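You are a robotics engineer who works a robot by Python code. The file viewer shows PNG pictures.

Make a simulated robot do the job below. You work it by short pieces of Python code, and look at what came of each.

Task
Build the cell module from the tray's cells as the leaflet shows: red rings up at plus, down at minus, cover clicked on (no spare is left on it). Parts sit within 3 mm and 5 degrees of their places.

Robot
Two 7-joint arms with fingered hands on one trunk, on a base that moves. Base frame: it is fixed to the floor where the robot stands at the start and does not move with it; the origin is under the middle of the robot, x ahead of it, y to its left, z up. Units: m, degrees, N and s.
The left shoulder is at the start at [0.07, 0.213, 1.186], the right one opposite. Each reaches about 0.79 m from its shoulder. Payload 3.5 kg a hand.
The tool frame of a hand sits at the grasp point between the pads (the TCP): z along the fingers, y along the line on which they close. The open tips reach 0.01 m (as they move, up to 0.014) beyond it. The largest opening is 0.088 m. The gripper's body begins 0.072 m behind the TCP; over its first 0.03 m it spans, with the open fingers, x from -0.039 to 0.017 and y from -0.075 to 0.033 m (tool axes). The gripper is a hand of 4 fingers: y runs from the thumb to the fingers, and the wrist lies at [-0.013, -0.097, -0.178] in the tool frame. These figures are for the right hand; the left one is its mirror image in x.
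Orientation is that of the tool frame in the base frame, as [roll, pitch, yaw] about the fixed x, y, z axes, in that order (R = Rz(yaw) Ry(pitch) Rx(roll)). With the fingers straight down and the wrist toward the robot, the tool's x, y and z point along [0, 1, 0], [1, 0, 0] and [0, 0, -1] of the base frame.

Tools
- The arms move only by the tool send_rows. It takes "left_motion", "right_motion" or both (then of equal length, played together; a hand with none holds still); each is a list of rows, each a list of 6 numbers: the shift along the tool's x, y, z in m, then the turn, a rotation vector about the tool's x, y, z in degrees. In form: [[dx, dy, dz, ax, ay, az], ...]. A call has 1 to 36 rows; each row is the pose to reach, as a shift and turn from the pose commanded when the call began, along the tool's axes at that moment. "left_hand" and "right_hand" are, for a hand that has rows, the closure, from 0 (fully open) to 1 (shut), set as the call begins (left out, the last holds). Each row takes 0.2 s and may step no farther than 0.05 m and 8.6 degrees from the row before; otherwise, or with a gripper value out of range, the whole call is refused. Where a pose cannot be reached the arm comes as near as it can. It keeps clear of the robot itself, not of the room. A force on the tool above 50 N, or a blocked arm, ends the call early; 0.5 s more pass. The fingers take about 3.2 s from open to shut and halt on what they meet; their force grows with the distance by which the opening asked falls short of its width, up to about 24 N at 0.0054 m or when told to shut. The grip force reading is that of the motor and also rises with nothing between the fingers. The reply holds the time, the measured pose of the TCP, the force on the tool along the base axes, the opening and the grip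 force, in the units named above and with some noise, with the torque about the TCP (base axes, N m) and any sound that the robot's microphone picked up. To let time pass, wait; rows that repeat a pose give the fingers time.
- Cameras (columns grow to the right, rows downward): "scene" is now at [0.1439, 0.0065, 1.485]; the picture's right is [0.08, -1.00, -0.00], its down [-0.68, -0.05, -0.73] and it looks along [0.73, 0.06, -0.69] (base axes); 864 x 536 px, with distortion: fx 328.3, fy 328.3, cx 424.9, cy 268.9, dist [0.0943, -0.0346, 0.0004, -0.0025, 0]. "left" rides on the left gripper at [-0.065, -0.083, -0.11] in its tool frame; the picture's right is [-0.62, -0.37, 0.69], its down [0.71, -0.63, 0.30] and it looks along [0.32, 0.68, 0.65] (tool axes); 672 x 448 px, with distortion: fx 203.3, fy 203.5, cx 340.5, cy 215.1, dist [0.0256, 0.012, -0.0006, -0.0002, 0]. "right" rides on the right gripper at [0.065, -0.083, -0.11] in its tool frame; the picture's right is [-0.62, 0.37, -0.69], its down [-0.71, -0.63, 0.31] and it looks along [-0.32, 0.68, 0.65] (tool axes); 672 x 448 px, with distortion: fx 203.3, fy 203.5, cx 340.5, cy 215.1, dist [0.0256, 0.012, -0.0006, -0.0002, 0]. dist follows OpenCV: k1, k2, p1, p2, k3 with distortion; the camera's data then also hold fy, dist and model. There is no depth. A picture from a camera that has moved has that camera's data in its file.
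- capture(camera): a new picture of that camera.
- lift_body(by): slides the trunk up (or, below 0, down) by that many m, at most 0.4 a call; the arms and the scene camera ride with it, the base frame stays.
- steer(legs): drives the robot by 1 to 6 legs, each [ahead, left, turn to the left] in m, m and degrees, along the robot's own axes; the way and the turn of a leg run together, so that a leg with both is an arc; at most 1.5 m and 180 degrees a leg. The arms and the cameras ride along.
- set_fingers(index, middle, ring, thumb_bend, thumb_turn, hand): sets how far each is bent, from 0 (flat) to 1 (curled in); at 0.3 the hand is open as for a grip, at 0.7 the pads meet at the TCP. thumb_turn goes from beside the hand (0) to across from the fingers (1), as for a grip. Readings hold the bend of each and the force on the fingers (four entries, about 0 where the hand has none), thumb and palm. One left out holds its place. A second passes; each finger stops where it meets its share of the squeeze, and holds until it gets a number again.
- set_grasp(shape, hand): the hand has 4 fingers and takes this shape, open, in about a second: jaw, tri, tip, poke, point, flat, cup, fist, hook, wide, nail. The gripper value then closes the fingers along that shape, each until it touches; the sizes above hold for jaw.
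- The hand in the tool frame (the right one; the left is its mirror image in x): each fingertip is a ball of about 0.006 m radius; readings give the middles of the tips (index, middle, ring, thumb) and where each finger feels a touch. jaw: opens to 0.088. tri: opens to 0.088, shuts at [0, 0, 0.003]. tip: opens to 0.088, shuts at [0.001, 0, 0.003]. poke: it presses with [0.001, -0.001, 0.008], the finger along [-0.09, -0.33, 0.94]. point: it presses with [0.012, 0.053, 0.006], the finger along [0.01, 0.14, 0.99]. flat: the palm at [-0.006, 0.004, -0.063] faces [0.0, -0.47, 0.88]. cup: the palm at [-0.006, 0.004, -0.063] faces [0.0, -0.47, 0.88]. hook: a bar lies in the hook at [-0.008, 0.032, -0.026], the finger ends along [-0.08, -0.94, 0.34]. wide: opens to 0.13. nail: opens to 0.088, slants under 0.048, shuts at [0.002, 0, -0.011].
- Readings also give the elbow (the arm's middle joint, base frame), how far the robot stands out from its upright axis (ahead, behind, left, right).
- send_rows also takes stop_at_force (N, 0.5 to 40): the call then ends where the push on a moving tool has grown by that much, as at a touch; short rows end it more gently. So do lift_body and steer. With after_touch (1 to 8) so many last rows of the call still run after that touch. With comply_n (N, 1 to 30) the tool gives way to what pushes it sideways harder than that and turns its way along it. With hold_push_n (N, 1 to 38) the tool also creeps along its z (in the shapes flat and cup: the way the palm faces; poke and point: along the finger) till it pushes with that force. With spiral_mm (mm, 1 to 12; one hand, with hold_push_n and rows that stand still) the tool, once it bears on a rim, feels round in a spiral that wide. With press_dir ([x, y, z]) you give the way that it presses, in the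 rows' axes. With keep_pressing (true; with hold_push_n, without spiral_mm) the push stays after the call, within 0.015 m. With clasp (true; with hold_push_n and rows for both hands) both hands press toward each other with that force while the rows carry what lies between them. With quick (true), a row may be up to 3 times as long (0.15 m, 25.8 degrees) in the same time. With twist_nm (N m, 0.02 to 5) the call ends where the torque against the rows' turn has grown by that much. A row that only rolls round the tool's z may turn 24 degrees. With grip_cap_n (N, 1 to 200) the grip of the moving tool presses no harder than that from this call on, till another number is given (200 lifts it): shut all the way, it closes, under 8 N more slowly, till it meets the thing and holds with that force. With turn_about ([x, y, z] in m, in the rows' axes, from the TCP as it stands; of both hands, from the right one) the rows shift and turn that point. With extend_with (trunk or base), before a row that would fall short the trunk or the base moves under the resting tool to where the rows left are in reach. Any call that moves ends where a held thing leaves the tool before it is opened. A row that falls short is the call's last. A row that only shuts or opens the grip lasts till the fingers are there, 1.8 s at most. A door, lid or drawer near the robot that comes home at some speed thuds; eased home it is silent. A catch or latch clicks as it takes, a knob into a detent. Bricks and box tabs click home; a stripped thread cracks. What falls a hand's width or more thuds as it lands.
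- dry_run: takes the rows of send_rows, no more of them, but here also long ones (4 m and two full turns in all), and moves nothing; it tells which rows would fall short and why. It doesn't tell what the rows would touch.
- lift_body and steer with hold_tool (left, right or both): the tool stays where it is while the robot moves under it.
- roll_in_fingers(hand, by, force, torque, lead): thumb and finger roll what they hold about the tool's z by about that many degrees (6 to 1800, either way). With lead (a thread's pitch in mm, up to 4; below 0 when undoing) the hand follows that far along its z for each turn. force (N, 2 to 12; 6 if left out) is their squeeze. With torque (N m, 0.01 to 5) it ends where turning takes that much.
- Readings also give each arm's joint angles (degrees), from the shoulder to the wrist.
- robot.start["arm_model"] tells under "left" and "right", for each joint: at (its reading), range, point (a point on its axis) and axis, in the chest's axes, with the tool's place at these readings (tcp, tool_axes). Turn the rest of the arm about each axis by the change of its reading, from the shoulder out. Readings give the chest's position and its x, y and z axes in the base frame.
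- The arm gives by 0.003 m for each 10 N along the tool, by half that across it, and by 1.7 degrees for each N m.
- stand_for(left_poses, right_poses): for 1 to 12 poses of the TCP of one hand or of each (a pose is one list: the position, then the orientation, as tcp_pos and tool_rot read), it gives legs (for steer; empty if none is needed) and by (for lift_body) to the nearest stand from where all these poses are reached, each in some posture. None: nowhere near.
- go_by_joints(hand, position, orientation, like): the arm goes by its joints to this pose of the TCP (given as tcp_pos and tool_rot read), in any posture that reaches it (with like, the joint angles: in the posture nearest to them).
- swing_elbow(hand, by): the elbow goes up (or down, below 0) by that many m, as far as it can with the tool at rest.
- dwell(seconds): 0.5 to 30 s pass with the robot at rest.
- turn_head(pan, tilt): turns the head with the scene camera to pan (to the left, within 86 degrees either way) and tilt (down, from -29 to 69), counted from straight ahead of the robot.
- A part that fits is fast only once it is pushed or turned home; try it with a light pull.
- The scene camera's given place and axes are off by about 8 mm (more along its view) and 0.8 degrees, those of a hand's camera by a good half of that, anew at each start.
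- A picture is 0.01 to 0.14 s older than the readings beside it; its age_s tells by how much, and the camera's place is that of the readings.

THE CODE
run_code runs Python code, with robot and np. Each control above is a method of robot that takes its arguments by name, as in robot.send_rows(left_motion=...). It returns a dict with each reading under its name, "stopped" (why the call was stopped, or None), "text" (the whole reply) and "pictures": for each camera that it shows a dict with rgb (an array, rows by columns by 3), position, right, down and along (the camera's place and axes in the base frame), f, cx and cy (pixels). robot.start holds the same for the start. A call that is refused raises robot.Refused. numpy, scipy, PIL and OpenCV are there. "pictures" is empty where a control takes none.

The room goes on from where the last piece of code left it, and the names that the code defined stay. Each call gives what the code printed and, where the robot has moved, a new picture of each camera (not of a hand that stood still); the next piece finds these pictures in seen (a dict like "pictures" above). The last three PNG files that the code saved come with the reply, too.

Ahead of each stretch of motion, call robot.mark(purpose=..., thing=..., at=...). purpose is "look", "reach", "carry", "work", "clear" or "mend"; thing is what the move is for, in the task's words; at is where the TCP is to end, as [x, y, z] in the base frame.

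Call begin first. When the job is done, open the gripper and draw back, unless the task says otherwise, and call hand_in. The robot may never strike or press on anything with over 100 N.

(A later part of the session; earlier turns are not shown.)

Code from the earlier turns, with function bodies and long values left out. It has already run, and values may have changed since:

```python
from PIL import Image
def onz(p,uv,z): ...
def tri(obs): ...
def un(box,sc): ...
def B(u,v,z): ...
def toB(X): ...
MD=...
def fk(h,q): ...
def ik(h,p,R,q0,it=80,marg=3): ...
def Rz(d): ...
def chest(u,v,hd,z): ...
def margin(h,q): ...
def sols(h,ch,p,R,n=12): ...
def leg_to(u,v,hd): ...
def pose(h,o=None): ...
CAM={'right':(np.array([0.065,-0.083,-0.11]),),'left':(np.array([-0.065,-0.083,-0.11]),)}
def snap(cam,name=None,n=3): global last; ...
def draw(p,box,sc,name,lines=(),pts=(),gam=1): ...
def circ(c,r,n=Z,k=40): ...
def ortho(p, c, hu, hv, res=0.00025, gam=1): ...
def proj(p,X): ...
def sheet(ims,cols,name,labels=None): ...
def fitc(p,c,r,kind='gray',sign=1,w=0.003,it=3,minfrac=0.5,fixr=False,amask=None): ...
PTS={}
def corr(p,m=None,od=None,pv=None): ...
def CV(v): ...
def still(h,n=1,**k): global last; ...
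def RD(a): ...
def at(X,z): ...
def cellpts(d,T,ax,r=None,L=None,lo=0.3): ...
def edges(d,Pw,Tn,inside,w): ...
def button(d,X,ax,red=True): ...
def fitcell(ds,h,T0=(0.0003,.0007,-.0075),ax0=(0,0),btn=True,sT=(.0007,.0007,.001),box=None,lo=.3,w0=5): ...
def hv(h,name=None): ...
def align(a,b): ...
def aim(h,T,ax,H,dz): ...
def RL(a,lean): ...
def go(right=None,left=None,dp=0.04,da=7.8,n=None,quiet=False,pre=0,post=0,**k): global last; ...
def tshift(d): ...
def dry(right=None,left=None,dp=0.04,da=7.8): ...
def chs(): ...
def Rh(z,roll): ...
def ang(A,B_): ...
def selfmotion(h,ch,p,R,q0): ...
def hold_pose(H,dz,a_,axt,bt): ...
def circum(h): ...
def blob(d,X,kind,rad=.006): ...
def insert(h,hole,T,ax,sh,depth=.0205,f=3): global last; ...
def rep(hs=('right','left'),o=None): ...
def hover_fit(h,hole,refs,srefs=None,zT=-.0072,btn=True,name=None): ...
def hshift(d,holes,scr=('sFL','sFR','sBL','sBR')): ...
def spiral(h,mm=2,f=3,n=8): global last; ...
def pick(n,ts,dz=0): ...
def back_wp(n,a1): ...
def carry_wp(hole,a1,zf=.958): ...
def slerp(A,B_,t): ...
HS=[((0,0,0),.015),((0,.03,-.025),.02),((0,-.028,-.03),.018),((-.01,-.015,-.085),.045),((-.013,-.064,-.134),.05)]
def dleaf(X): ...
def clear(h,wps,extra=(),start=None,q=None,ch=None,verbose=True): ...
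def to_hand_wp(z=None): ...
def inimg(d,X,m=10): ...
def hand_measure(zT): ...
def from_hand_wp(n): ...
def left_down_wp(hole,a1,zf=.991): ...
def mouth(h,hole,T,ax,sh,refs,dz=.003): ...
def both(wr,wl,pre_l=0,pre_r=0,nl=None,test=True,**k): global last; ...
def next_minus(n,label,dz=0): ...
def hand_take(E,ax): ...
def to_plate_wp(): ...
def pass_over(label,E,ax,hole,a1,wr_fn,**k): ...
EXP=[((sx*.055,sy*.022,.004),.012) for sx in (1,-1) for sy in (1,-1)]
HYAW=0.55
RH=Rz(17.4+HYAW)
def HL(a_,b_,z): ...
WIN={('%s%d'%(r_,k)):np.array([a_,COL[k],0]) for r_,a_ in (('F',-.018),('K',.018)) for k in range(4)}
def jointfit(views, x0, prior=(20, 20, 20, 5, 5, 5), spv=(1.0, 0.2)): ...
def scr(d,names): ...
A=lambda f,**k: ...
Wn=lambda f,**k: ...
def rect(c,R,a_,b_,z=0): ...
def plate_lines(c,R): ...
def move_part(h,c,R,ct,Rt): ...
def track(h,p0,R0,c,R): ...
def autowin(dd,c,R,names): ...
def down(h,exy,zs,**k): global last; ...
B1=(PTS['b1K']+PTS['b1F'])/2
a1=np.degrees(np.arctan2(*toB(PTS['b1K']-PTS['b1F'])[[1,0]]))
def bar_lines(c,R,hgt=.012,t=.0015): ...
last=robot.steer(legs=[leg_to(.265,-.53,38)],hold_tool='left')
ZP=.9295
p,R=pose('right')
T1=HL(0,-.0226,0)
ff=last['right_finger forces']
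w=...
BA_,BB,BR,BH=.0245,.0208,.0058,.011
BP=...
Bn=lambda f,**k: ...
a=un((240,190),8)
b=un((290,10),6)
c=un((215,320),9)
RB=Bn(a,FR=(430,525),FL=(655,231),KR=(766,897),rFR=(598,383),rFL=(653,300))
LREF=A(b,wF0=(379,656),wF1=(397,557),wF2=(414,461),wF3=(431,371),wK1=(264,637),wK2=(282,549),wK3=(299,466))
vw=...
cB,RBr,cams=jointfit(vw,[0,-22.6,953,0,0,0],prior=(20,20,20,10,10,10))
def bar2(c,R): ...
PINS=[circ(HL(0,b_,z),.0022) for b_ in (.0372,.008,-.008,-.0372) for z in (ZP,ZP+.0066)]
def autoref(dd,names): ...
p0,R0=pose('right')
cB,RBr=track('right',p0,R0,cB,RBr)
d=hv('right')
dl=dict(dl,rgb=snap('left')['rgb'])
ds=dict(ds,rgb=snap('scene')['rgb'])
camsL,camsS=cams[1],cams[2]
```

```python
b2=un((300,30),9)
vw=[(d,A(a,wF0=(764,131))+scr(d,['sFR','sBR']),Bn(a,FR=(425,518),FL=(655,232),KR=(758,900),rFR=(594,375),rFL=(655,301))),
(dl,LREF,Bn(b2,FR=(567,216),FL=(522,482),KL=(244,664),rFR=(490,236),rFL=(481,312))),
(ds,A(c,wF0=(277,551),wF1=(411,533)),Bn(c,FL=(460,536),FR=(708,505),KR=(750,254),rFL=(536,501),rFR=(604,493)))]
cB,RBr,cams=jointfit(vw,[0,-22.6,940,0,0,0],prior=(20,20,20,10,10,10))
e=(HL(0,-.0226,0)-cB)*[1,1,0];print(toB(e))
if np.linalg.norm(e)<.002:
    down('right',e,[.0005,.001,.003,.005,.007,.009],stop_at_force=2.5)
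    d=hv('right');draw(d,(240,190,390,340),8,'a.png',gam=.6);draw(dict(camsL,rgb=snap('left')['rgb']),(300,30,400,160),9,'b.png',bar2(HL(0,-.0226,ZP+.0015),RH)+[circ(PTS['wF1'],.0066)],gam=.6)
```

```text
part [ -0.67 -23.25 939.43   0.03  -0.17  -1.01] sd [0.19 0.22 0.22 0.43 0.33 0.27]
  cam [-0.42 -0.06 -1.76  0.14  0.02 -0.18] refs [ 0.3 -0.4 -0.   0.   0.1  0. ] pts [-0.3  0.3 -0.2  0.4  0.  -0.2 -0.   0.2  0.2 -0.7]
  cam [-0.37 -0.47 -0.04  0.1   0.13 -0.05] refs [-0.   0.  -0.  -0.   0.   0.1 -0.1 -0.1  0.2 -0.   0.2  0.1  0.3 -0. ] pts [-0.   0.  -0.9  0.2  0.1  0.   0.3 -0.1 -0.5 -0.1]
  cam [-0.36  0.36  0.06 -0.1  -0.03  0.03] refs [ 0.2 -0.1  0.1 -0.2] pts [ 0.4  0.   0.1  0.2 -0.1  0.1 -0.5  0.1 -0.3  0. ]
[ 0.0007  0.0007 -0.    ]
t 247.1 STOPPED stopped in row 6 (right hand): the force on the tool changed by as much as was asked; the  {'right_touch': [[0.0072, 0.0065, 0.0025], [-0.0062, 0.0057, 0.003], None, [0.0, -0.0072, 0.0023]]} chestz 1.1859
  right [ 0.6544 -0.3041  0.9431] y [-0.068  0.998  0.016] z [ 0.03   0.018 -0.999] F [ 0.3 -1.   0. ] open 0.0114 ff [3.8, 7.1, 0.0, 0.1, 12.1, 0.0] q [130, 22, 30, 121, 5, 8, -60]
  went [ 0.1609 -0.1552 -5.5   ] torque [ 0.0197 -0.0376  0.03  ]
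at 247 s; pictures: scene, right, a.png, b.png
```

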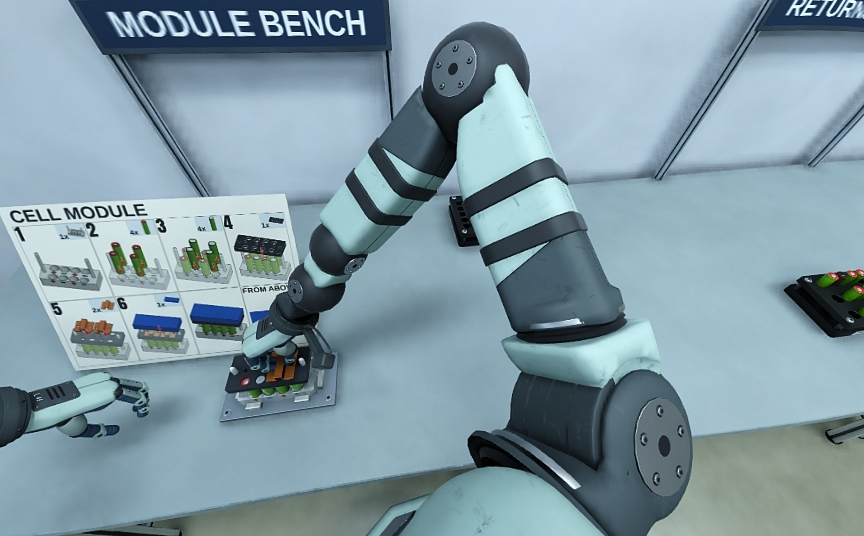

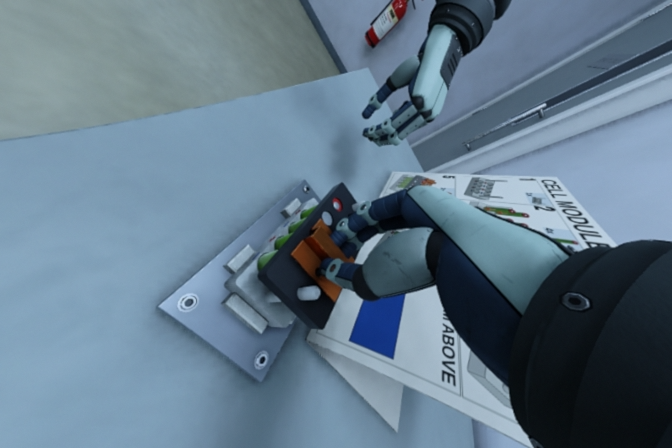

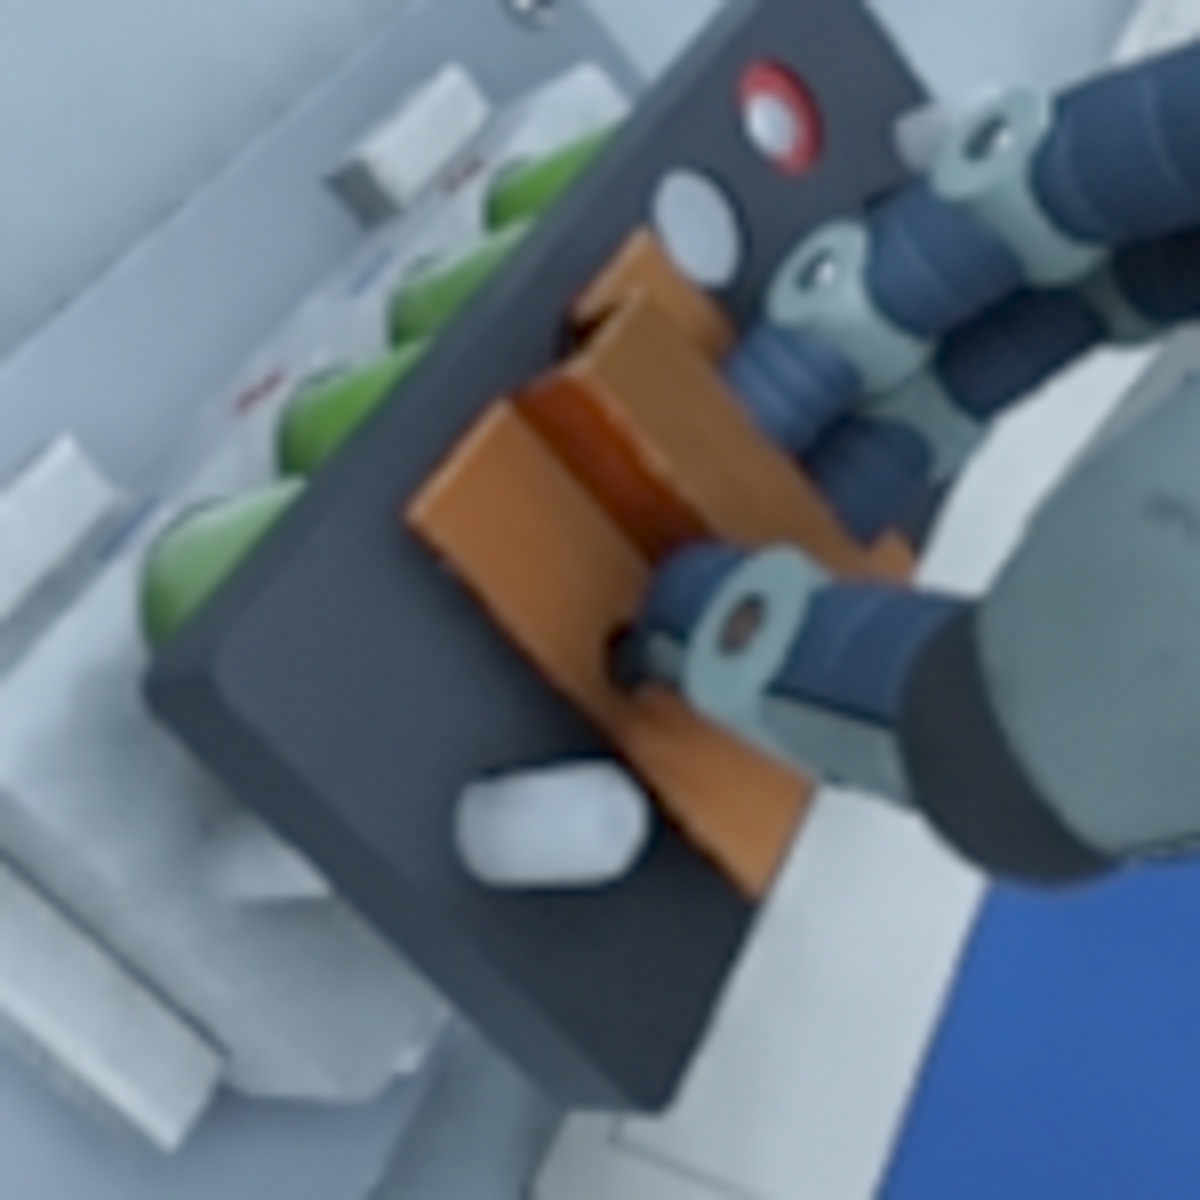

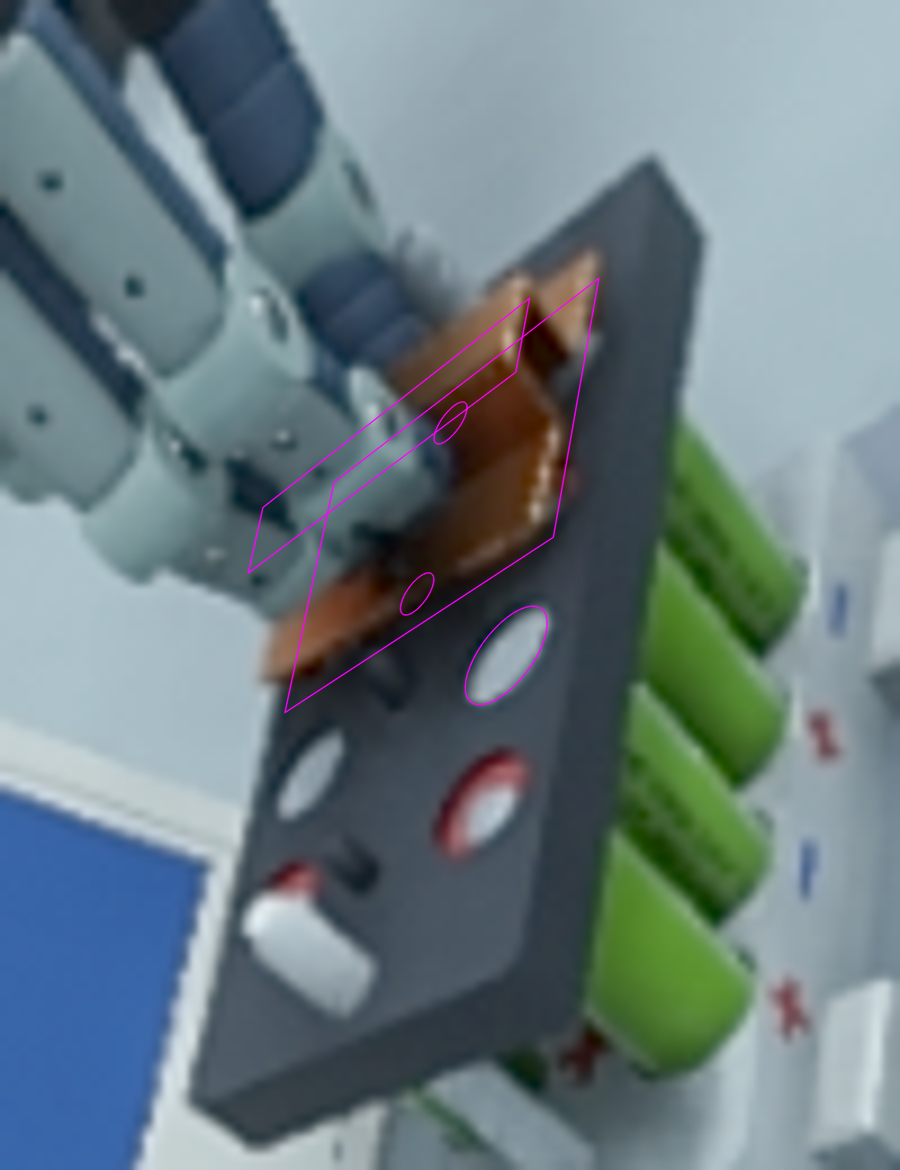

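```python
p,R=pose('right')
robot.mark(purpose="clear",thing="first copper bar",at=list(at(p,.985)))
still('right',1,right_hand=0.79)
go(right=[(at(p,.985),R,.02)])
d=hv('right','r28');draw(d,(220,190,370,340),8,'a.png',gam=.6);draw(dict(camsL,rgb=snap('left')['rgb']),(300,30,400,160),9,'b.png',bar2(HL(0,-.0226,ZP+.0015),RH)+[circ(PTS['wF1'],.0066)],gam=.6)
```

```text
t 248.4  {'left_mean force': [0.02, -0.07, -0.15], 'right_mean force': [0.18, 0.01, 0.79], 'right_touch': [None, [-0.0019, 0.0123, 0.0091], None, [0.0013, -0.0141, 0.0059]]} chestz 1.1859
  right [ 0.6545 -0.3036  0.9431] y [-0.069  0.998  0.016] z [ 0.032  0.018 -0.999] F [0.4 1.4 1.1] open 0.0187 ff [0.0, 0.2, 0.0, 0.1, 2.1, 0.1] q [130, 22, 30, 121, 5, 8, -60]
    tips [[0.0067, 0.0126, 0.0021], [-0.0059, 0.0121, 0.0027], [-0.021, -0.0041, -0.0546], [0.0004, -0.0125, 0.0012]]
t 249.7  {} chestz 1.1859
  right [ 0.6537 -0.3042  0.9866] y [-0.07   0.997  0.016] z [ 0.03   0.018 -0.999] F [-0.8 -0.4  0.4] open 0.0168 ff [0.0, 0.1, 0.0, 0.0, 0.0, 0.0] q [137, 23, 31, 123, 8, 2, -57]
at 250 s; pictures: scene, right, a.png, b.png
```

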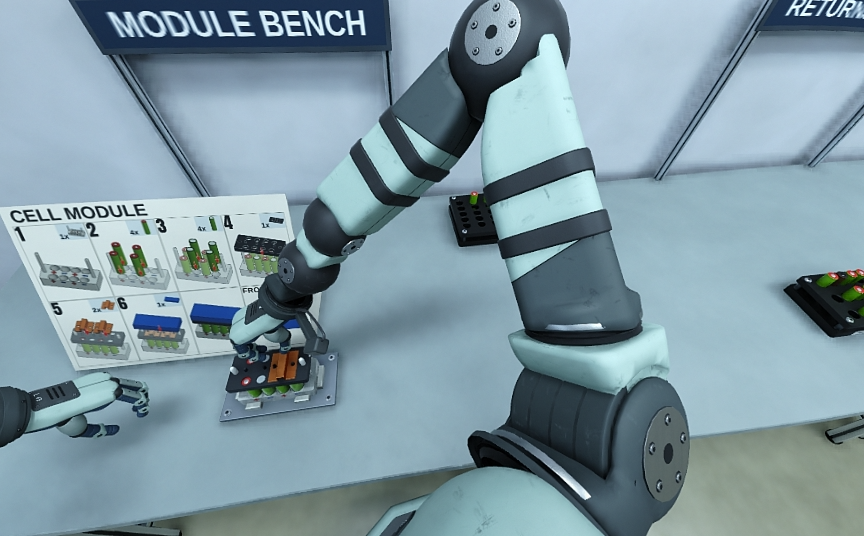

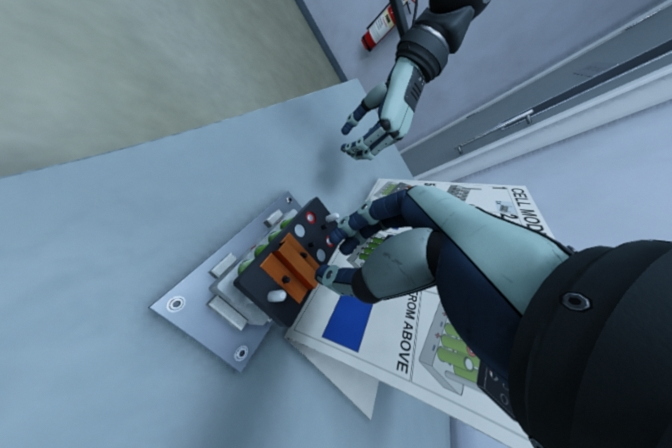

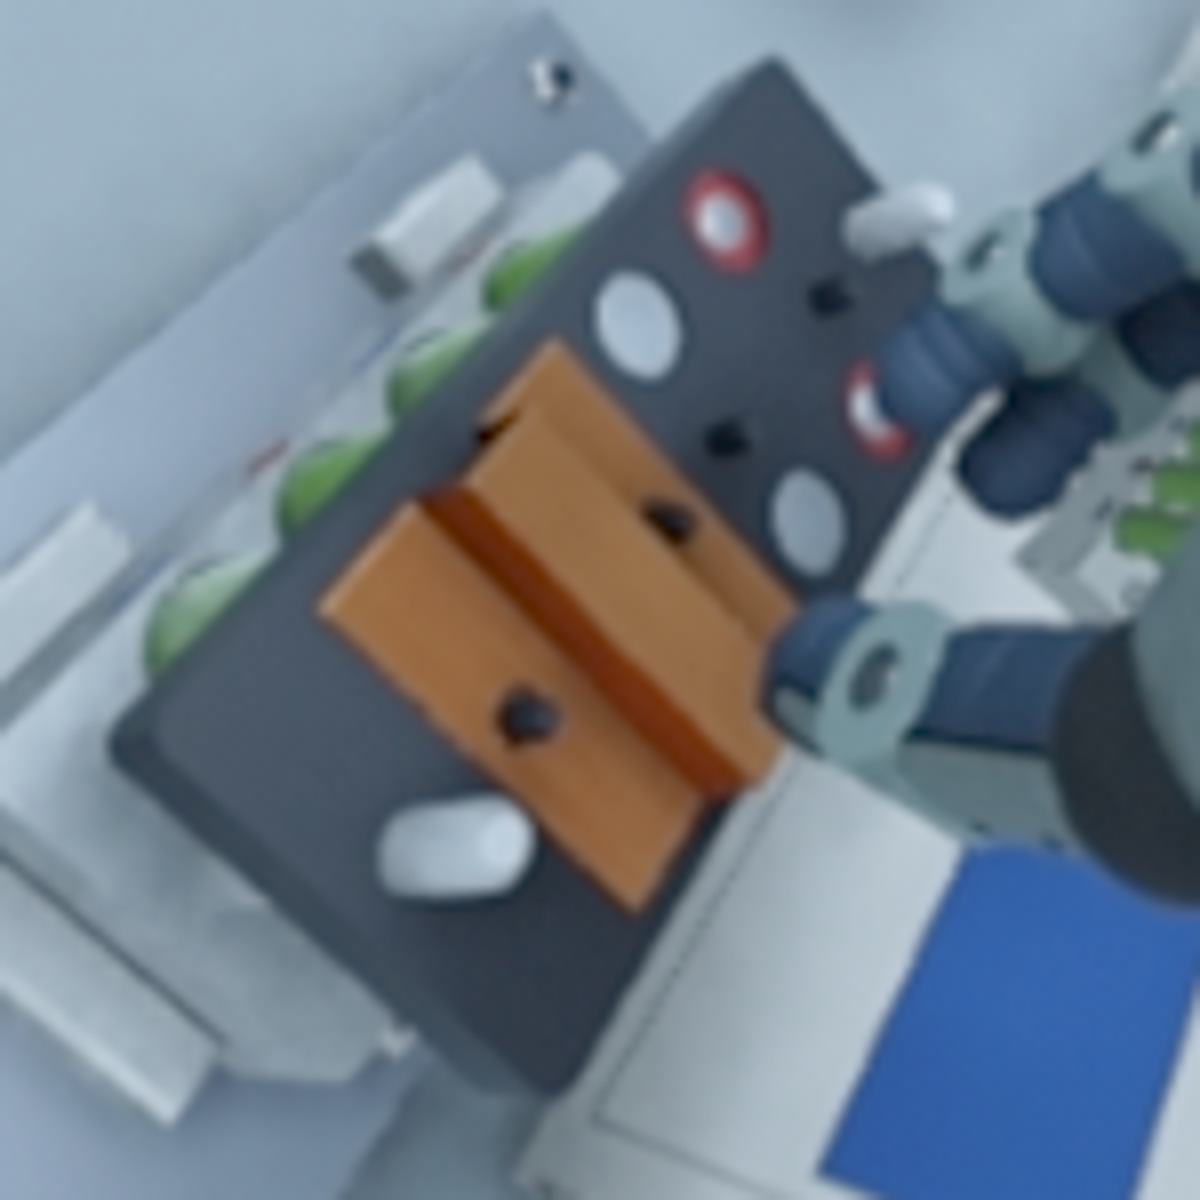

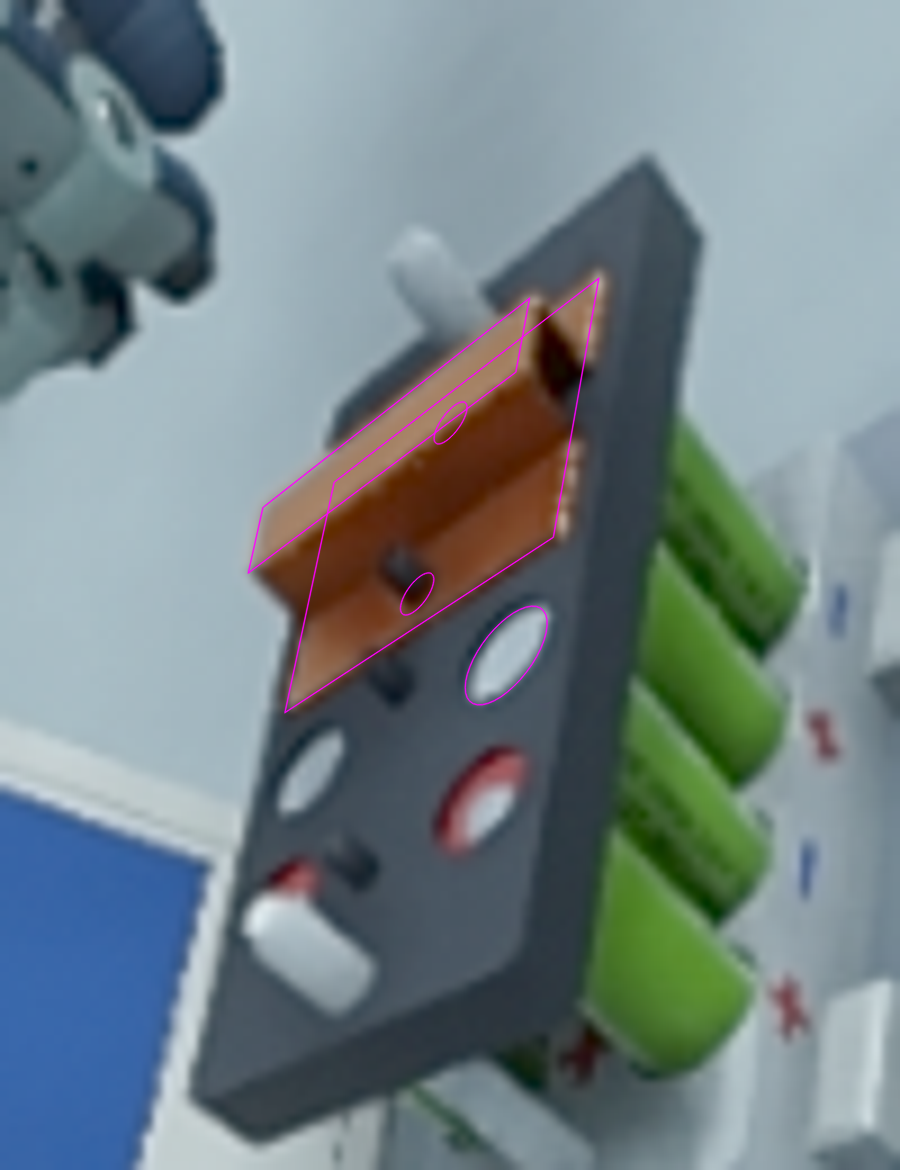

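```python
def RB_(x,y,z):
    c,Rc=chs();return at(c+Rc@np.array([x,y,0]),z)
hd=last['robot x, y, heading'][2]-17.4
wr=[(B(.66,-.33,1.08),RD(80)),(RB_(.44,-.23,1.19),RD(hd+10))];wl=[(B(.58,-.08,1.05),RD(-20)),(RB_(.56,.22,1.2),RD(hd-10))]
clear('right',wr);clear('left',wl)
if dry(right=wr,left=wl):
    robot.mark(purpose="reach",thing="second copper bar",at=list(B(.95,-.1,1.2)))
    go(right=wr,left=wl)
    if min(pose('left')[0][2],pose('right')[0][2])>1.18:
        robot.turn_head(pan=25,tilt=45)
        last=robot.steer(legs=[leg_to(.35,-.12,-20)]);rep();print(last['robot x, y, heading'],toB(last['chest position']))
```

```text
clear of leaflet right (np.float64(0.124), 'hand0', 0) q [162.  51.  53. 119.  67. -18. -33.]
  clear of leaflet left (np.float64(0.141), 'hand1', 0) q [155.  27.  33.  91.  40. -28. -35.]
[11, 11] ['every row is in reach']
t 253.0  {} chestz 1.1867
  right [ 0.7545 -0.4406  1.1894] y [0.672 0.741 0.   ] z [-0.001  0.001 -1.   ] F [ 0.3 -0.5 -1. ] open 0.0168 ff [0.0, 0.0, 0.0, 0.0, 0.1, 0.0] q [164, 50, 51, 119, 65, -18, -32]
  left [ 0.5758 -0.0158  1.2006] y [0.888 0.46  0.003] z [ 0.001  0.006 -1.   ] F [0.1 0.9 0.3] open 0.0222 ff [0.1, 0.0, 0.0, 0.0, 0.1, 0.1] q [156, 27, 31, 92, 39, -28, -35]
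t 257.9  {} chestz 1.1857
  right [ 0.6892 -0.4861  1.1896] y [ 0.987 -0.163  0.003] z [ 0.003 -0.001 -1.   ] F [0.1 0.7 0.3] open 0.0168 ff [0.0, 0.1, 0.1, 0.0, 0.0, 0.1] q [164, 50, 51, 119, 65, -18, -32]
  left [ 0.9503 -0.1051  1.2019] y [ 0.869 -0.495  0.002] z [ 0.003  0.002 -1.   ] F [ 0.2 -0.9 -0.9] open 0.0222 ff [0.0, 0.1, 0.0, 0.0, 0.0, 0.1] q [156, 27, 31, 92, 39, -28, -35]
[0.3656, -0.0136, -2.3] [ 0.3506 -0.1257  1.1857]
at 258 s; pictures: scene, right, left
```

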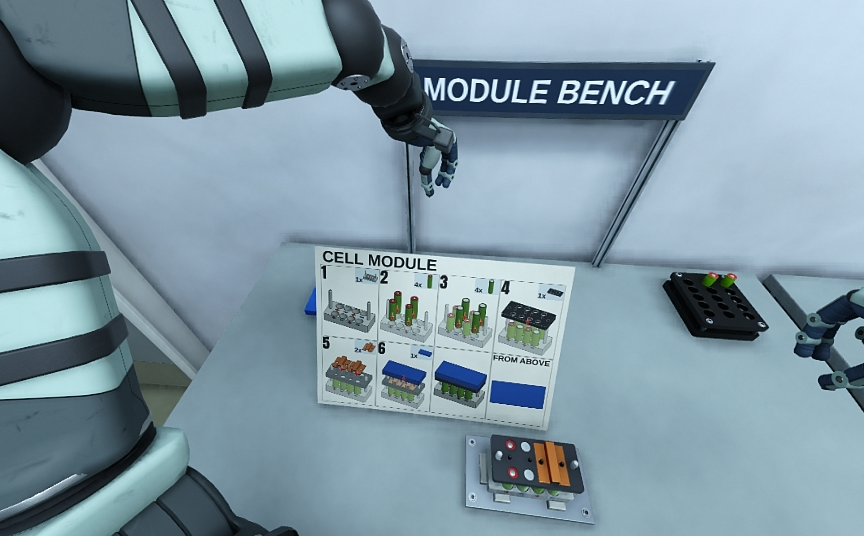

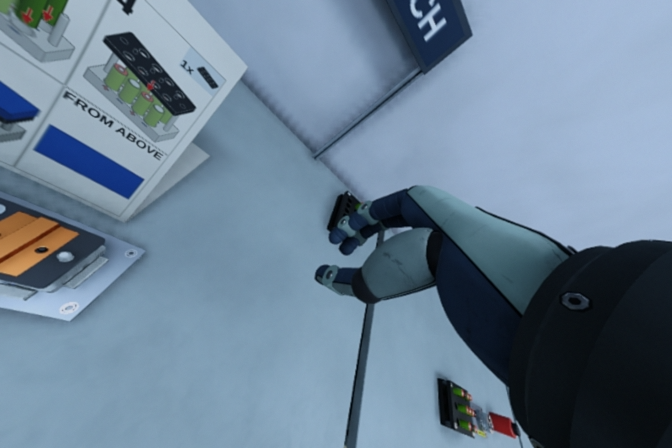

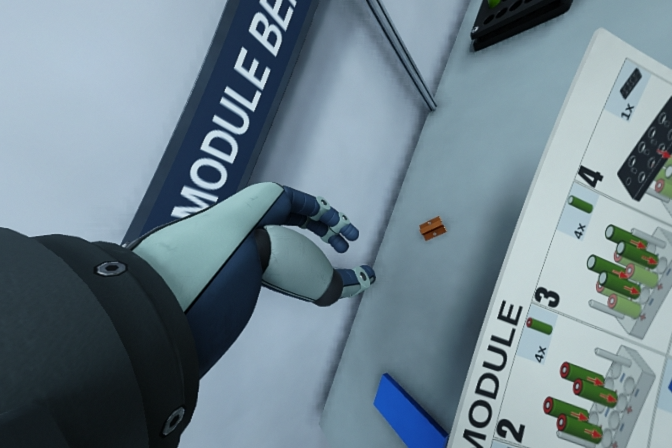

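```python
dl=hv('left','l30');ds=corr(snap('scene','s30'))
B2=onz(dl,(432,228),.856);print(toB(B2))
CVc=B(1.0,.14,.87)
sheet([ortho(dl,at(B2,.852),.05,.05,.0002,.8)[0]],1,'a.png')
sheet([ortho(x,CVc,.12,.08,.0004,.8)[0] for x in (dl,CV('sa'),CV('s0'))],3,'b.png')
print(toB(onz(dl,(432,108),.85)),toB(onz(dl,(322,425),.85)),toB(onz(ds,(596,265),.85)))
print([toB(tri([(ds,u1),(CV('s0'),u2)])[0]) for u1,u2 in [((715,62),(523,31)),((684,120),(517,70))]])
```

```text
[ 1.0618 -0.195   0.856 ]
[ 1.1799 -0.5281  0.85  ] [1.1674 0.3479 0.85  ] [ 1.1759 -0.53    0.85  ]
[array([ 1.175 , -0.5441,  1.3181]), array([ 1.1716, -0.5445,  1.2282])]
at 258 s; pictures: a.png, b.png
```

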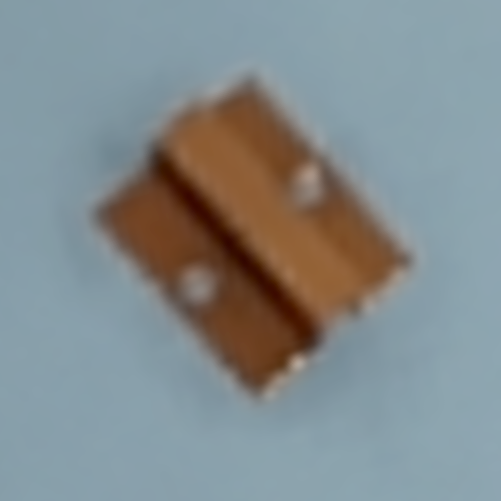

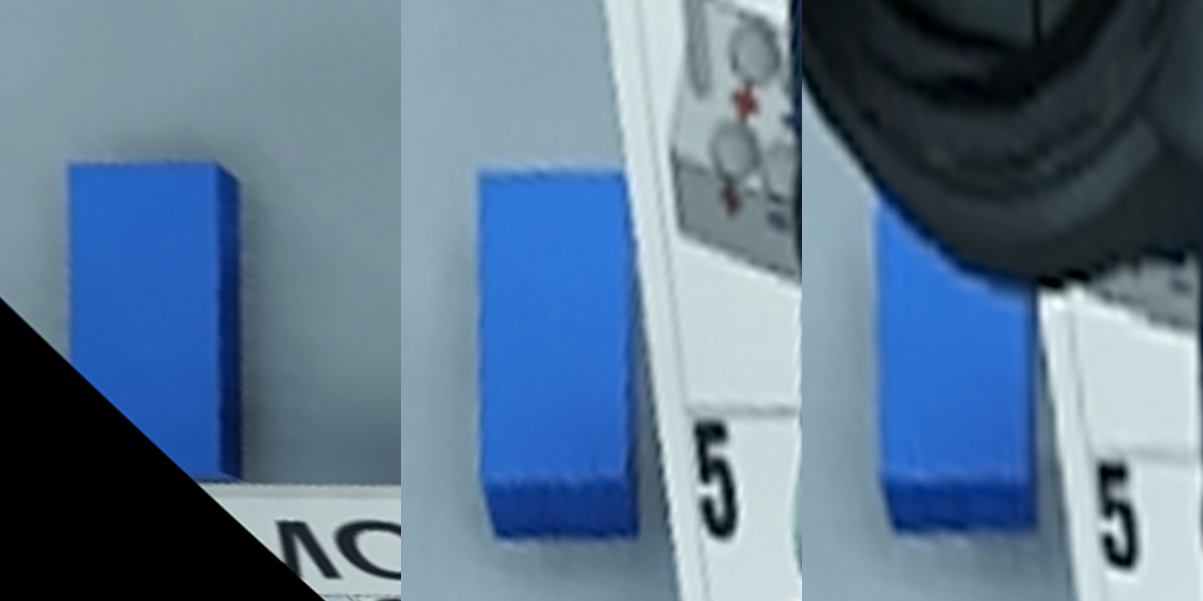

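```python
B2=B(1.0646,-.1952,.852);a2=-49.3
def armclear(h,q,ch):
    c,Rc=ch;pts=(Rc@fk(h,q)[2].T).T+c
    L=[pts[1],pts[3],pts[4],pts[5],pts[6]];X=[L[i]*(1-t)+L[i+1]*t for i in range(4) for t in np.linspace(0,1,8)]
    return min(dleaf(x) for x in X),pts
for u,v,hd,z in [(.395,-.2,-55,1.27),(.395,-.2,-55,1.22),(.395,-.2,-55,1.186),(.395,-.15,-60,1.25),(.395,-.1,-60,1.25),(.395,-.05,-60,1.25),(.395,-.15,-45,1.25),(.395,-.25,-45,1.25)]:
    ch=chest(u,v,hd,z);so=sols('left',ch,at(B2,.862),RD(a2),10)
    if not so:print(u,v,hd,z,None);continue
    sm=[q for q in selfmotion('left',ch,at(B2,.862),RD(a2),so[0]) if margin('left',q)>8];sm.sort(key=lambda q:q[2])
    print(u,v,hd,z,[(round(q[2]),round(armclear('left',q,ch)[0],3),round(float(armclear('left',q,ch)[1][3][2]),2)) for q in sm[::3]].__repr__().replace('np.float64',''))
```

```text
0.395 -0.2 -55 1.27 [(13, (0.062), 1.24), (27, (0.067), 1.25), (43, (0.069), 1.25), (60, (0.07), 1.25), (76, (0.07), 1.25), (93, (0.07), 1.25), (110, (0.071), 1.25), (127, (0.071), 1.26)]
0.395 -0.2 -55 1.22 [(33, (0.01), 1.13), (34, (0.008), 1.09), (37, (0.001), 1.06), (44, (0.037), 1.18), (57, (0.047), 1.2), (72, (0.054), 1.21), (87, (0.058), 1.22)]
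0.395 -0.2 -55 1.186 [(40, (0.005), 1.07), (41, (0.004), 1.1), (45, (0.01), 1.12), (55, (0.02), 1.15), (68, (0.031), 1.17), (82, (0.039), 1.19), (96, (0.047), 1.2), (110, (0.055), 1.22), (123, (0.061), 1.23)]
0.395 -0.15 -60 1.25 [(26, (0.028), 1.16), (27, (0.046), 1.19), (30, (0.007), 1.12), (41, (0.065), 1.22), (56, (0.069), 1.23), (72, (0.072), 1.24), (87, (0.074), 1.25), (103, (0.076), 1.25), (119, (0.078), 1.26), (134, (0.081), 1.26)]
0.395 -0.1 -60 1.25 [(-79, (0.024), 1.15), (-66, (0.058), 1.2), (-54, (0.083), 1.24), (-43, (0.097), 1.27), (-33, (0.101), 1.3), (-23, (0.1), 1.31), (-14, (0.097), 1.3), (-4, (0.092), 1.28), (10, (0.083), 1.25), (28, (0.079), 1.24)]
0.395 -0.05 -60 1.25 [(-11, (0.099), 1.3), (2, (0.097), 1.29), (17, (0.094), 1.26), (36, (0.088), 1.25), (54, (0.084), 1.23), (72, (0.079), 1.22), (90, (0.075), 1.21), (109, (0.071), 1.2), (127, (0.063), 1.19)]
0.395 -0.15 -45 1.25 [(-67, (0.054), 1.2), (-53, (0.076), 1.24), (-40, (0.088), 1.27), (-27, (0.093), 1.29), (-14, (0.091), 1.3), (-1, (0.089), 1.29), (13, (0.085), 1.28), (30, (0.079), 1.26), (48, (0.072), 1.24), (67, (0.064), 1.22)]
0.395 -0.25 -45 1.25 [(-10, (0.079), 1.29), (2, (0.072), 1.27), (18, (0.064), 1.25), (37, (0.058), 1.24), (55, (0.055), 1.23), (73, (0.053), 1.23), (91, (0.051), 1.22), (108, (0.049), 1.22), (126, (0.046), 1.21)]
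at 258 s; pictures: none, as the robot has not moved
```

```python
rep()
print(last.keys())
```

```text
t 257.9  {} chestz 1.1857
  right [ 0.6892 -0.4861  1.1896] y [ 0.987 -0.163  0.003] z [ 0.003 -0.001 -1.   ] F [0.1 0.7 0.3] open 0.0168 ff [0.0, 0.1, 0.1, 0.0, 0.0, 0.1] q [164, 50, 51, 119, 65, -18, -32]
  left [ 0.9503 -0.1051  1.2019] y [ 0.869 -0.495  0.002] z [ 0.003  0.002 -1.   ] F [ 0.2 -0.9 -0.9] open 0.0222 ff [0.0, 0.1, 0.0, 0.0, 0.0, 0.1] q [156, 27, 31, 92, 39, -28, -35]
dict_keys(['stopped', 'text', 'time', 'left_tcp_pos', 'left_tool_rot', 'left_wrist_force', 'left_torque', 'left_opening', 'left_finger_force', 'left_shape', 'left_bend', 'left_finger forces', 'left_fingertips', 'left_joint angles', 'left_elbow', 'right_tcp_pos', 'right_tool_rot', 'right_wrist_force', 'right_torque', 'right_opening', 'right_finger_force', 'right_shape', 'right_bend', 'right_finger forces', 'right_fingertips', 'right_joint angles', 'right_elbow', 'trunk travel left (down, up)', 'robot x, y, heading', 'stands out', 'chest position', 'chest axes', 'head pan, tilt', 'pictures'])
at 258 s; pictures: none, as the robot has not moved
```

```python
p=snap('scene','s_now')
```

```text
at 258 s; pictures: none, as the robot has not moved
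```

```python
Image.fromarray(p['rgb']).resize((1728,1072),Image.BICUBIC).save('s.png')
print(last['robot x, y, heading'],last['stands out'],last['trunk travel left (down, up)'])
print(toB(pose('left')[0]),toB(pose('right')[0]))
print(HS,EXP if 'EXP' in globals() else None, CAM)
print(MD['left']['rg'])
```

```text
[0.3656, -0.0136, -2.3] [0.613, 0.265, 0.407, 0.5] [-0.749, 0.091]
[ 0.9503 -0.1051  1.2019] [ 0.6892 -0.4861  1.1896]
[((0, 0, 0), 0.015), ((0, 0.03, -0.025), 0.02), ((0, -0.028, -0.03), 0.018), ((-0.01, -0.015, -0.085), 0.045), ((-0.013, -0.064, -0.134), 0.05)] [((0.055, 0.022, 0.004), 0.012), ((0.055, -0.022, 0.004), 0.012), ((-0.055, 0.022, 0.004), 0.012), ((-0.055, -0.022, 0.004), 0.012)] {'right': (array([ 0.065, -0.083, -0.11 ]), array([[-0.6206, -0.7146, -0.3229],
       [ 0.3689, -0.6295,  0.6839],
       [-0.6919,  0.3053,  0.6543]])), 'left': (array([-0.065, -0.083, -0.11 ]), array([[-0.6196,  0.7136,  0.3267],
       [-0.3662, -0.6311,  0.6838],
       [ 0.6942,  0.3042,  0.6523]]))}
[[ -66.  170.]
 [ -23.  147.]
 [-147.  147.]
 [   2.  144.]
 [ -84.   84.]
 [-115.  115.]
 [-172.  172.]]
at 258 s; pictures: s.png
```

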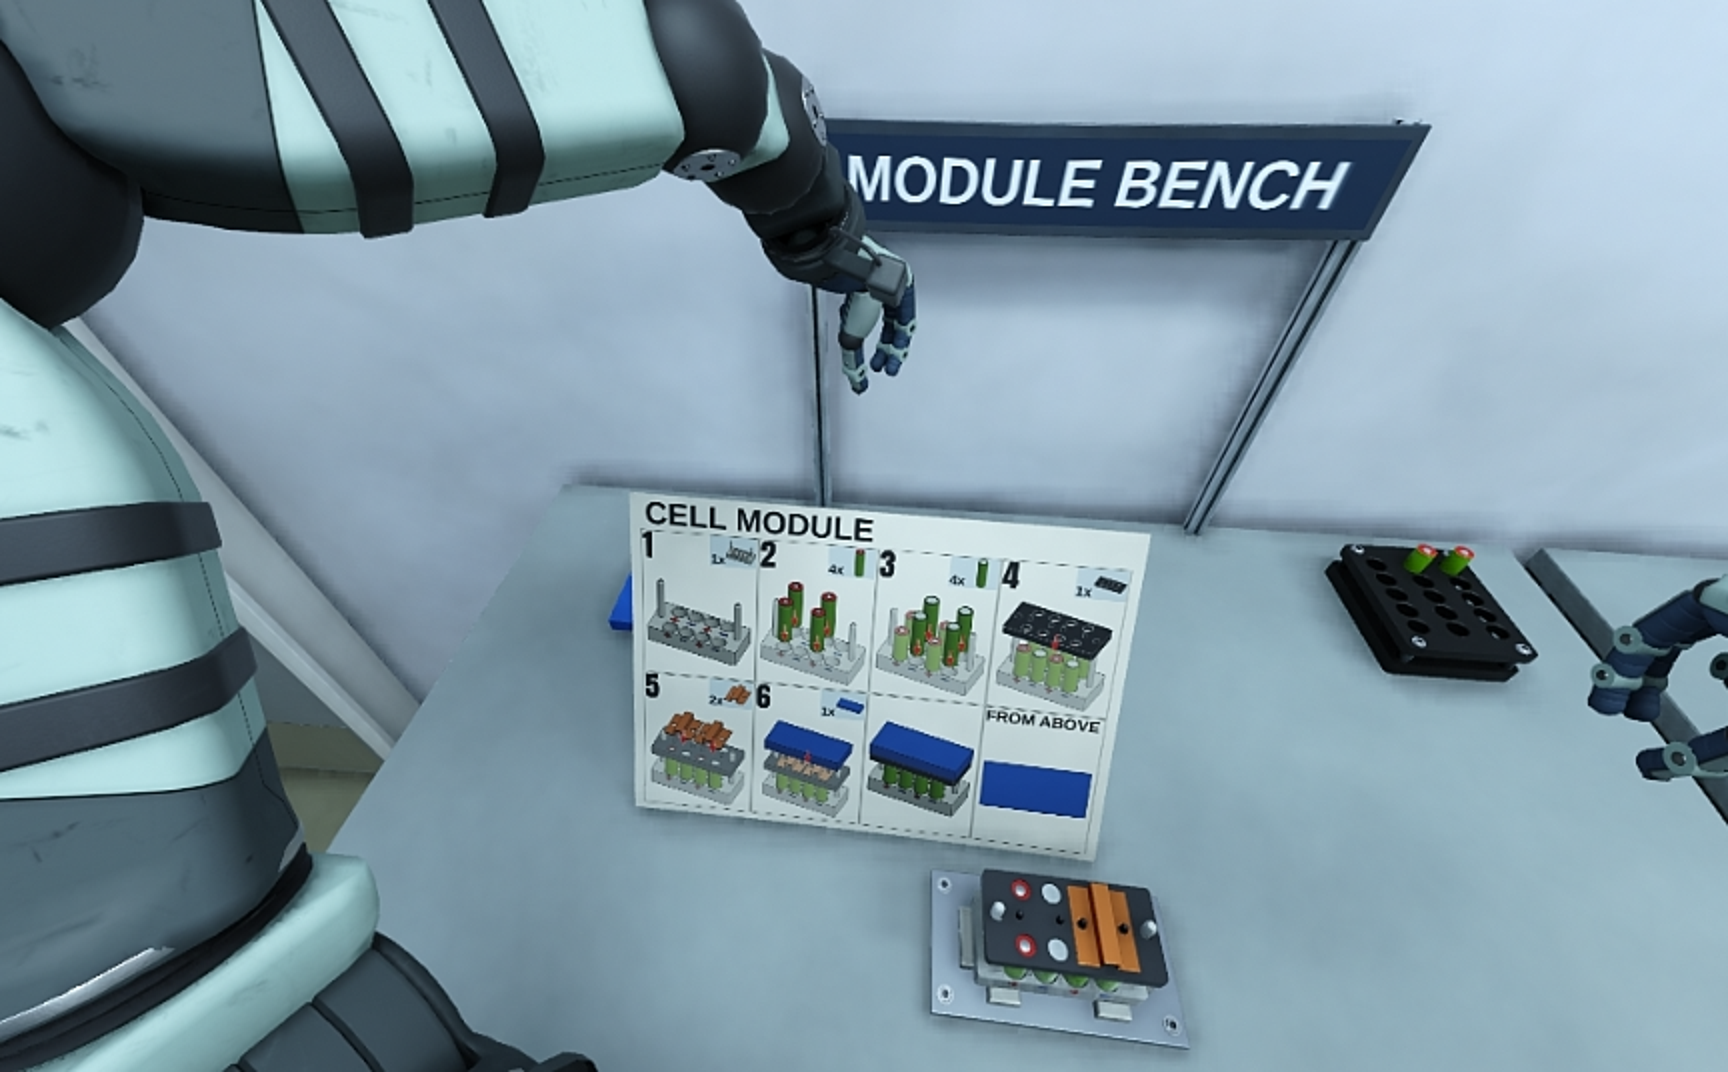

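```python
d=hv('left','l_b2a');draw(d,(0,0,672,448),2,'l.png',lines=bar_lines(B2,Rz(17.4+a2),.0125))
for st in [(.385,-.075,-60,1.26),(.39,-.075,-55,1.26),(.385,-.03,-55,1.26),(.385,0.0,-60,1.26),(.375,-.075,-65,1.26)]:
    ch=chest(*st);c,Rc=ch
    p0,R0=pose('left')
    q,e=ik('left',Rc.T@(p0-c),Rc.T@R0,last['left_joint angles'],marg=8)
    print(st,'start q',np.round(q),round(e,4))
    for z in (1.1,1.0,.93,.8615):
        q,e=ik('left',Rc.T@(at(B2,z)-c),Rc.T@RD(a2),q,marg=8)
        dd,pts=armclear('left',q,ch)
        print('   ',z,np.round(q),round(e,4),round(dd,3),'elbow',np.round(toB(pts[3]),3))
    sm=selfmotion('left',ch,at(B2,.8615),RD(a2),q)
    for qq in sorted(sm,key=lambda q:q[2])[::3]:
        dd,pts=armclear('left',qq,ch);print('       sm',np.round(qq),round(margin('left',qq)),round(dd,3),np.round(toB(pts[3]),3))
```

```text
(0.385, -0.075, -60, 1.26) start q [162.  51.  19. 104.  76.  -7. -28.] 0.1415
    1.1 [162.  91.  37.  94.  73.   8. -79.] 0.0001 0.149 elbow [0.872 0.099 1.264]
    1.0 [156.  97.  26.  95.  56.  13. -84.] 0.0001 0.112 elbow [0.865 0.109 1.227]
    0.93 [162.  94.   0.  92.  36.  10. -83.] 0.0018 0.098 elbow [0.869 0.102 1.233]
    0.8615 [ 162.  117.   14.   84.   44.   17. -107.] 0.0363 0.006 elbow [0.828 0.117 1.132]
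       sm [226.  97. -79.  85.  20.   8. -82.] -56 0.07 [0.879 0.075 1.219]
       sm [210.  98. -61.  84.  23.   9. -85.] -40 0.066 [0.876 0.079 1.211]
       sm [196. 100. -42.  84.  26.  10. -88.] -26 0.06 [0.872 0.084 1.2  ]
       sm [183. 103. -24.  84.  30.  12. -93.] -13 0.047 [0.865 0.089 1.182]
       sm [ 176.  111.   -6.   82.   38.   16. -101.] -6 0.023 [0.852 0.093 1.151]
       sm [ 175.  121.    8.   81.   47.   23. -112.] -5 0.007 [0.832 0.087 1.11 ]
       sm [ 179.  132.   21.   79.   55.   31. -124.] -9 0.01 [0.811 0.067 1.071]
       sm [ 184.  142.   33.   77.   60.   42. -136.] -14 0.01 [0.791 0.036 1.039]
       sm [ 190.  152.   45.   77.   63.   53. -149.] -20 0.007 [ 0.773 -0.003  1.018]
       sm [ 197.  160.   56.   77.   62.   63. -164.] -27 0.001 [ 0.757 -0.045  1.008]
(0.39, -0.075, -55, 1.26) start q [162.  57.  28. 110.  76.  -3. -28.] 0.1098
    1.1 [159.  76.  23.  96.  55.  -1. -69.] 0.0 0.194 elbow [0.867 0.11  1.328]
    1.0 [144.  77.  19.  96.  36.   5. -70.] 0.0 0.146 elbow [0.875 0.103 1.303]
    0.93 [125.  72.  19.  92.  19.   6. -67.] 0.0 0.118 elbow [0.886 0.074 1.295]
    0.8615 [105.  65.  22.  84.   3.   6. -63.] 0.0 0.09 elbow [0.897 0.033 1.269]
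       sm [ 96.  20. -42.  80. -46.  23.  -8.] 38 0.086 [ 0.857 -0.161  1.266]
       sm [102.  29. -29.  81. -37.  16. -20.] 47 0.094 [ 0.875 -0.123  1.289]
       sm [107.  39. -17.  83. -26.  11. -33.] 58 0.096 [ 0.889 -0.077  1.3  ]
       sm [110.  50.  -4.  84. -14.   8. -45.] 60 0.095 [ 0.897 -0.031  1.297]
       sm [108.  60.  11.  84.  -3.   6. -56.] 60 0.092 [0.898 0.011 1.282]
       sm [102.  68.  28.  84.   6.   6. -65.] 60 0.088 [0.896 0.042 1.262]
       sm [ 92.  73.  46.  84.  13.   7. -72.] 60 0.082 [0.891 0.061 1.243]
       sm [ 78.  75.  65.  84.  18.   8. -77.] 60 0.077 [0.887 0.073 1.228]
       sm [ 64.  76.  84.  83.  22.   9. -81.] 61 0.07 [0.883 0.081 1.215]
       sm [ 50.  76. 102.  83.  25.  11. -85.] 45 0.063 [0.878 0.087 1.201]
(0.385, -0.03, -55, 1.26) start q [162.  59.  32. 112.  76.  -1. -26.] 0.0724
    1.1 [146.  66.  29.  91.  48.  -3. -62.] 0.0 0.194 elbow [0.869 0.112 1.354]
    1.0 [130.  68.  27.  91.  32.   3. -62.] 0.0 0.146 elbow [0.882 0.099 1.321]
    0.93 [115.  64.  28.  87.  18.   5. -61.] 0.0 0.118 elbow [0.89  0.074 1.297]
    0.8615 [ 99.  59.  29.  79.   6.   6. -58.] 0.0003 0.087 elbow [0.895 0.042 1.261]
       sm [ 95.  17. -39.  75. -40.  20.  -2.] 40 0.079 [ 0.842 -0.132  1.265]
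       sm [101.  26. -25.  76. -31.  13. -14.] 49 0.088 [ 0.861 -0.097  1.284]
       sm [104.  35. -12.  78. -21.   9. -27.] 58 0.09 [ 0.878 -0.056  1.292]
       sm [105.  45.   2.  79. -10.   6. -40.] 65 0.09 [ 0.889 -0.015  1.288]
       sm [103.  54.  18.  79.   0.   5. -51.] 65 0.089 [0.894 0.022 1.274]
       sm [ 96.  61.  35.  79.   9.   6. -61.] 65 0.086 [0.894 0.05  1.254]
       sm [ 86.  66.  54.  78.  16.   7. -70.] 66 0.081 [0.892 0.07  1.234]
       sm [ 75.  68.  72.  78.  22.   9. -76.] 62 0.073 [0.888 0.083 1.216]
       sm [ 62.  69.  91.  77.  27.  11. -82.] 56 0.064 [0.883 0.092 1.198]
       sm [ 49.  68. 110.  76.  31.  13. -88.] 37 0.051 [0.877 0.098 1.179]
(0.385, 0.0, -60, 1.26) start q [162.  55.  28. 110.  76.  -2. -22.] 0.0844
    1.1 [152.  69.  23.  91.  49.  -2. -61.] 0.0 0.194 elbow [0.877 0.116 1.351]
    1.0 [136.  70.  22.  91.  33.   4. -61.] 0.0 0.146 elbow [0.889 0.103 1.32 ]
    0.93 [119.  67.  23.  87.  19.   6. -59.] 0.0 0.12 elbow [0.896 0.076 1.298]
    0.8615 [101.  61.  25.  79.   6.   7. -55.] 0.0003 0.091 elbow [0.9   0.041 1.265]
       sm [ 95.  18. -41.  75. -40.  21.   2.] 41 0.076 [ 0.837 -0.134  1.261]
       sm [101.  27. -28.  77. -32.  15. -11.] 50 0.087 [ 0.859 -0.1    1.283]
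       sm [105.  37. -15.  78. -22.  10. -24.] 60 0.091 [ 0.877 -0.06   1.293]
       sm [107.  47.  -1.  79. -11.   7. -37.] 63 0.092 [ 0.891 -0.018  1.29 ]
       sm [105.  56.  14.  79.  -0.   6. -48.] 65 0.091 [0.898 0.02  1.277]
       sm [ 99.  63.  31.  79.   9.   7. -59.] 65 0.089 [0.9   0.05  1.258]
       sm [ 89.  68.  50.  78.  15.   8. -67.] 66 0.085 [0.898 0.069 1.239]
       sm [ 77.  71.  68.  78.  21.  10. -73.] 63 0.079 [0.895 0.083 1.222]
       sm [ 64.  72.  87.  77.  25.  11. -78.] 59 0.072 [0.891 0.092 1.206]
       sm [ 50.  71. 106.  77.  29.  13. -83.] 41 0.061 [0.887 0.099 1.19 ]
(0.375, -0.075, -65, 1.26) start q [162.  45.   1.  71.  76. -36. -58.] 0.1646
    1.1 [162.  95.  41.  85.  76.  11. -87.] 0.0254 0.131 elbow [0.872 0.062 1.247]
    1.0 [161. 112.  41.  91.  72.  22. -96.] 0.0 0.059 elbow [0.847 0.082 1.165]
    0.93 [ 161.  118.   33.   87.   59.   23. -105.] 0.0003 0.025 elbow [0.832 0.084 1.135]
    0.8615 [ 162.  119.   20.   80.   45.   19. -111.] 0.0001 0.001 elbow [0.827 0.079 1.122]
       sm [191.  91. -50.  84.  15.   5. -80.] -21 0.072 [0.874 0.057 1.235]
       sm [174.  92. -32.  84.  16.   5. -80.] -4 0.071 [0.873 0.059 1.232]
       sm [159.  94. -14.  84.  18.   6. -83.] 11 0.069 [0.87  0.063 1.225]
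       sm [153. 101.   2.  83.  27.   8. -91.] 17 0.053 [0.859 0.076 1.197]
       sm [ 158.  112.   13.   81.   38.   14. -103.] 12 0.02 [0.841 0.083 1.152]
       sm [ 164.  123.   23.   80.   48.   21. -115.] 6 0.0 [0.82  0.075 1.108]
       sm [ 172.  133.   33.   78.   57.   31. -127.] -2 0.003 [0.8   0.053 1.068]
       sm [ 180.  142.   44.   76.   62.   42. -139.] -10 0.005 [0.782 0.019 1.038]
       sm [ 188.  151.   55.   75.   65.   53. -152.] -18 0.003 [ 0.767 -0.021  1.019]
       sm [ 196.  158.   66.   75.   64.   64. -167.] -26 0.002 [ 0.754 -0.064  1.01 ]
at 258 s; pictures: l.png
```

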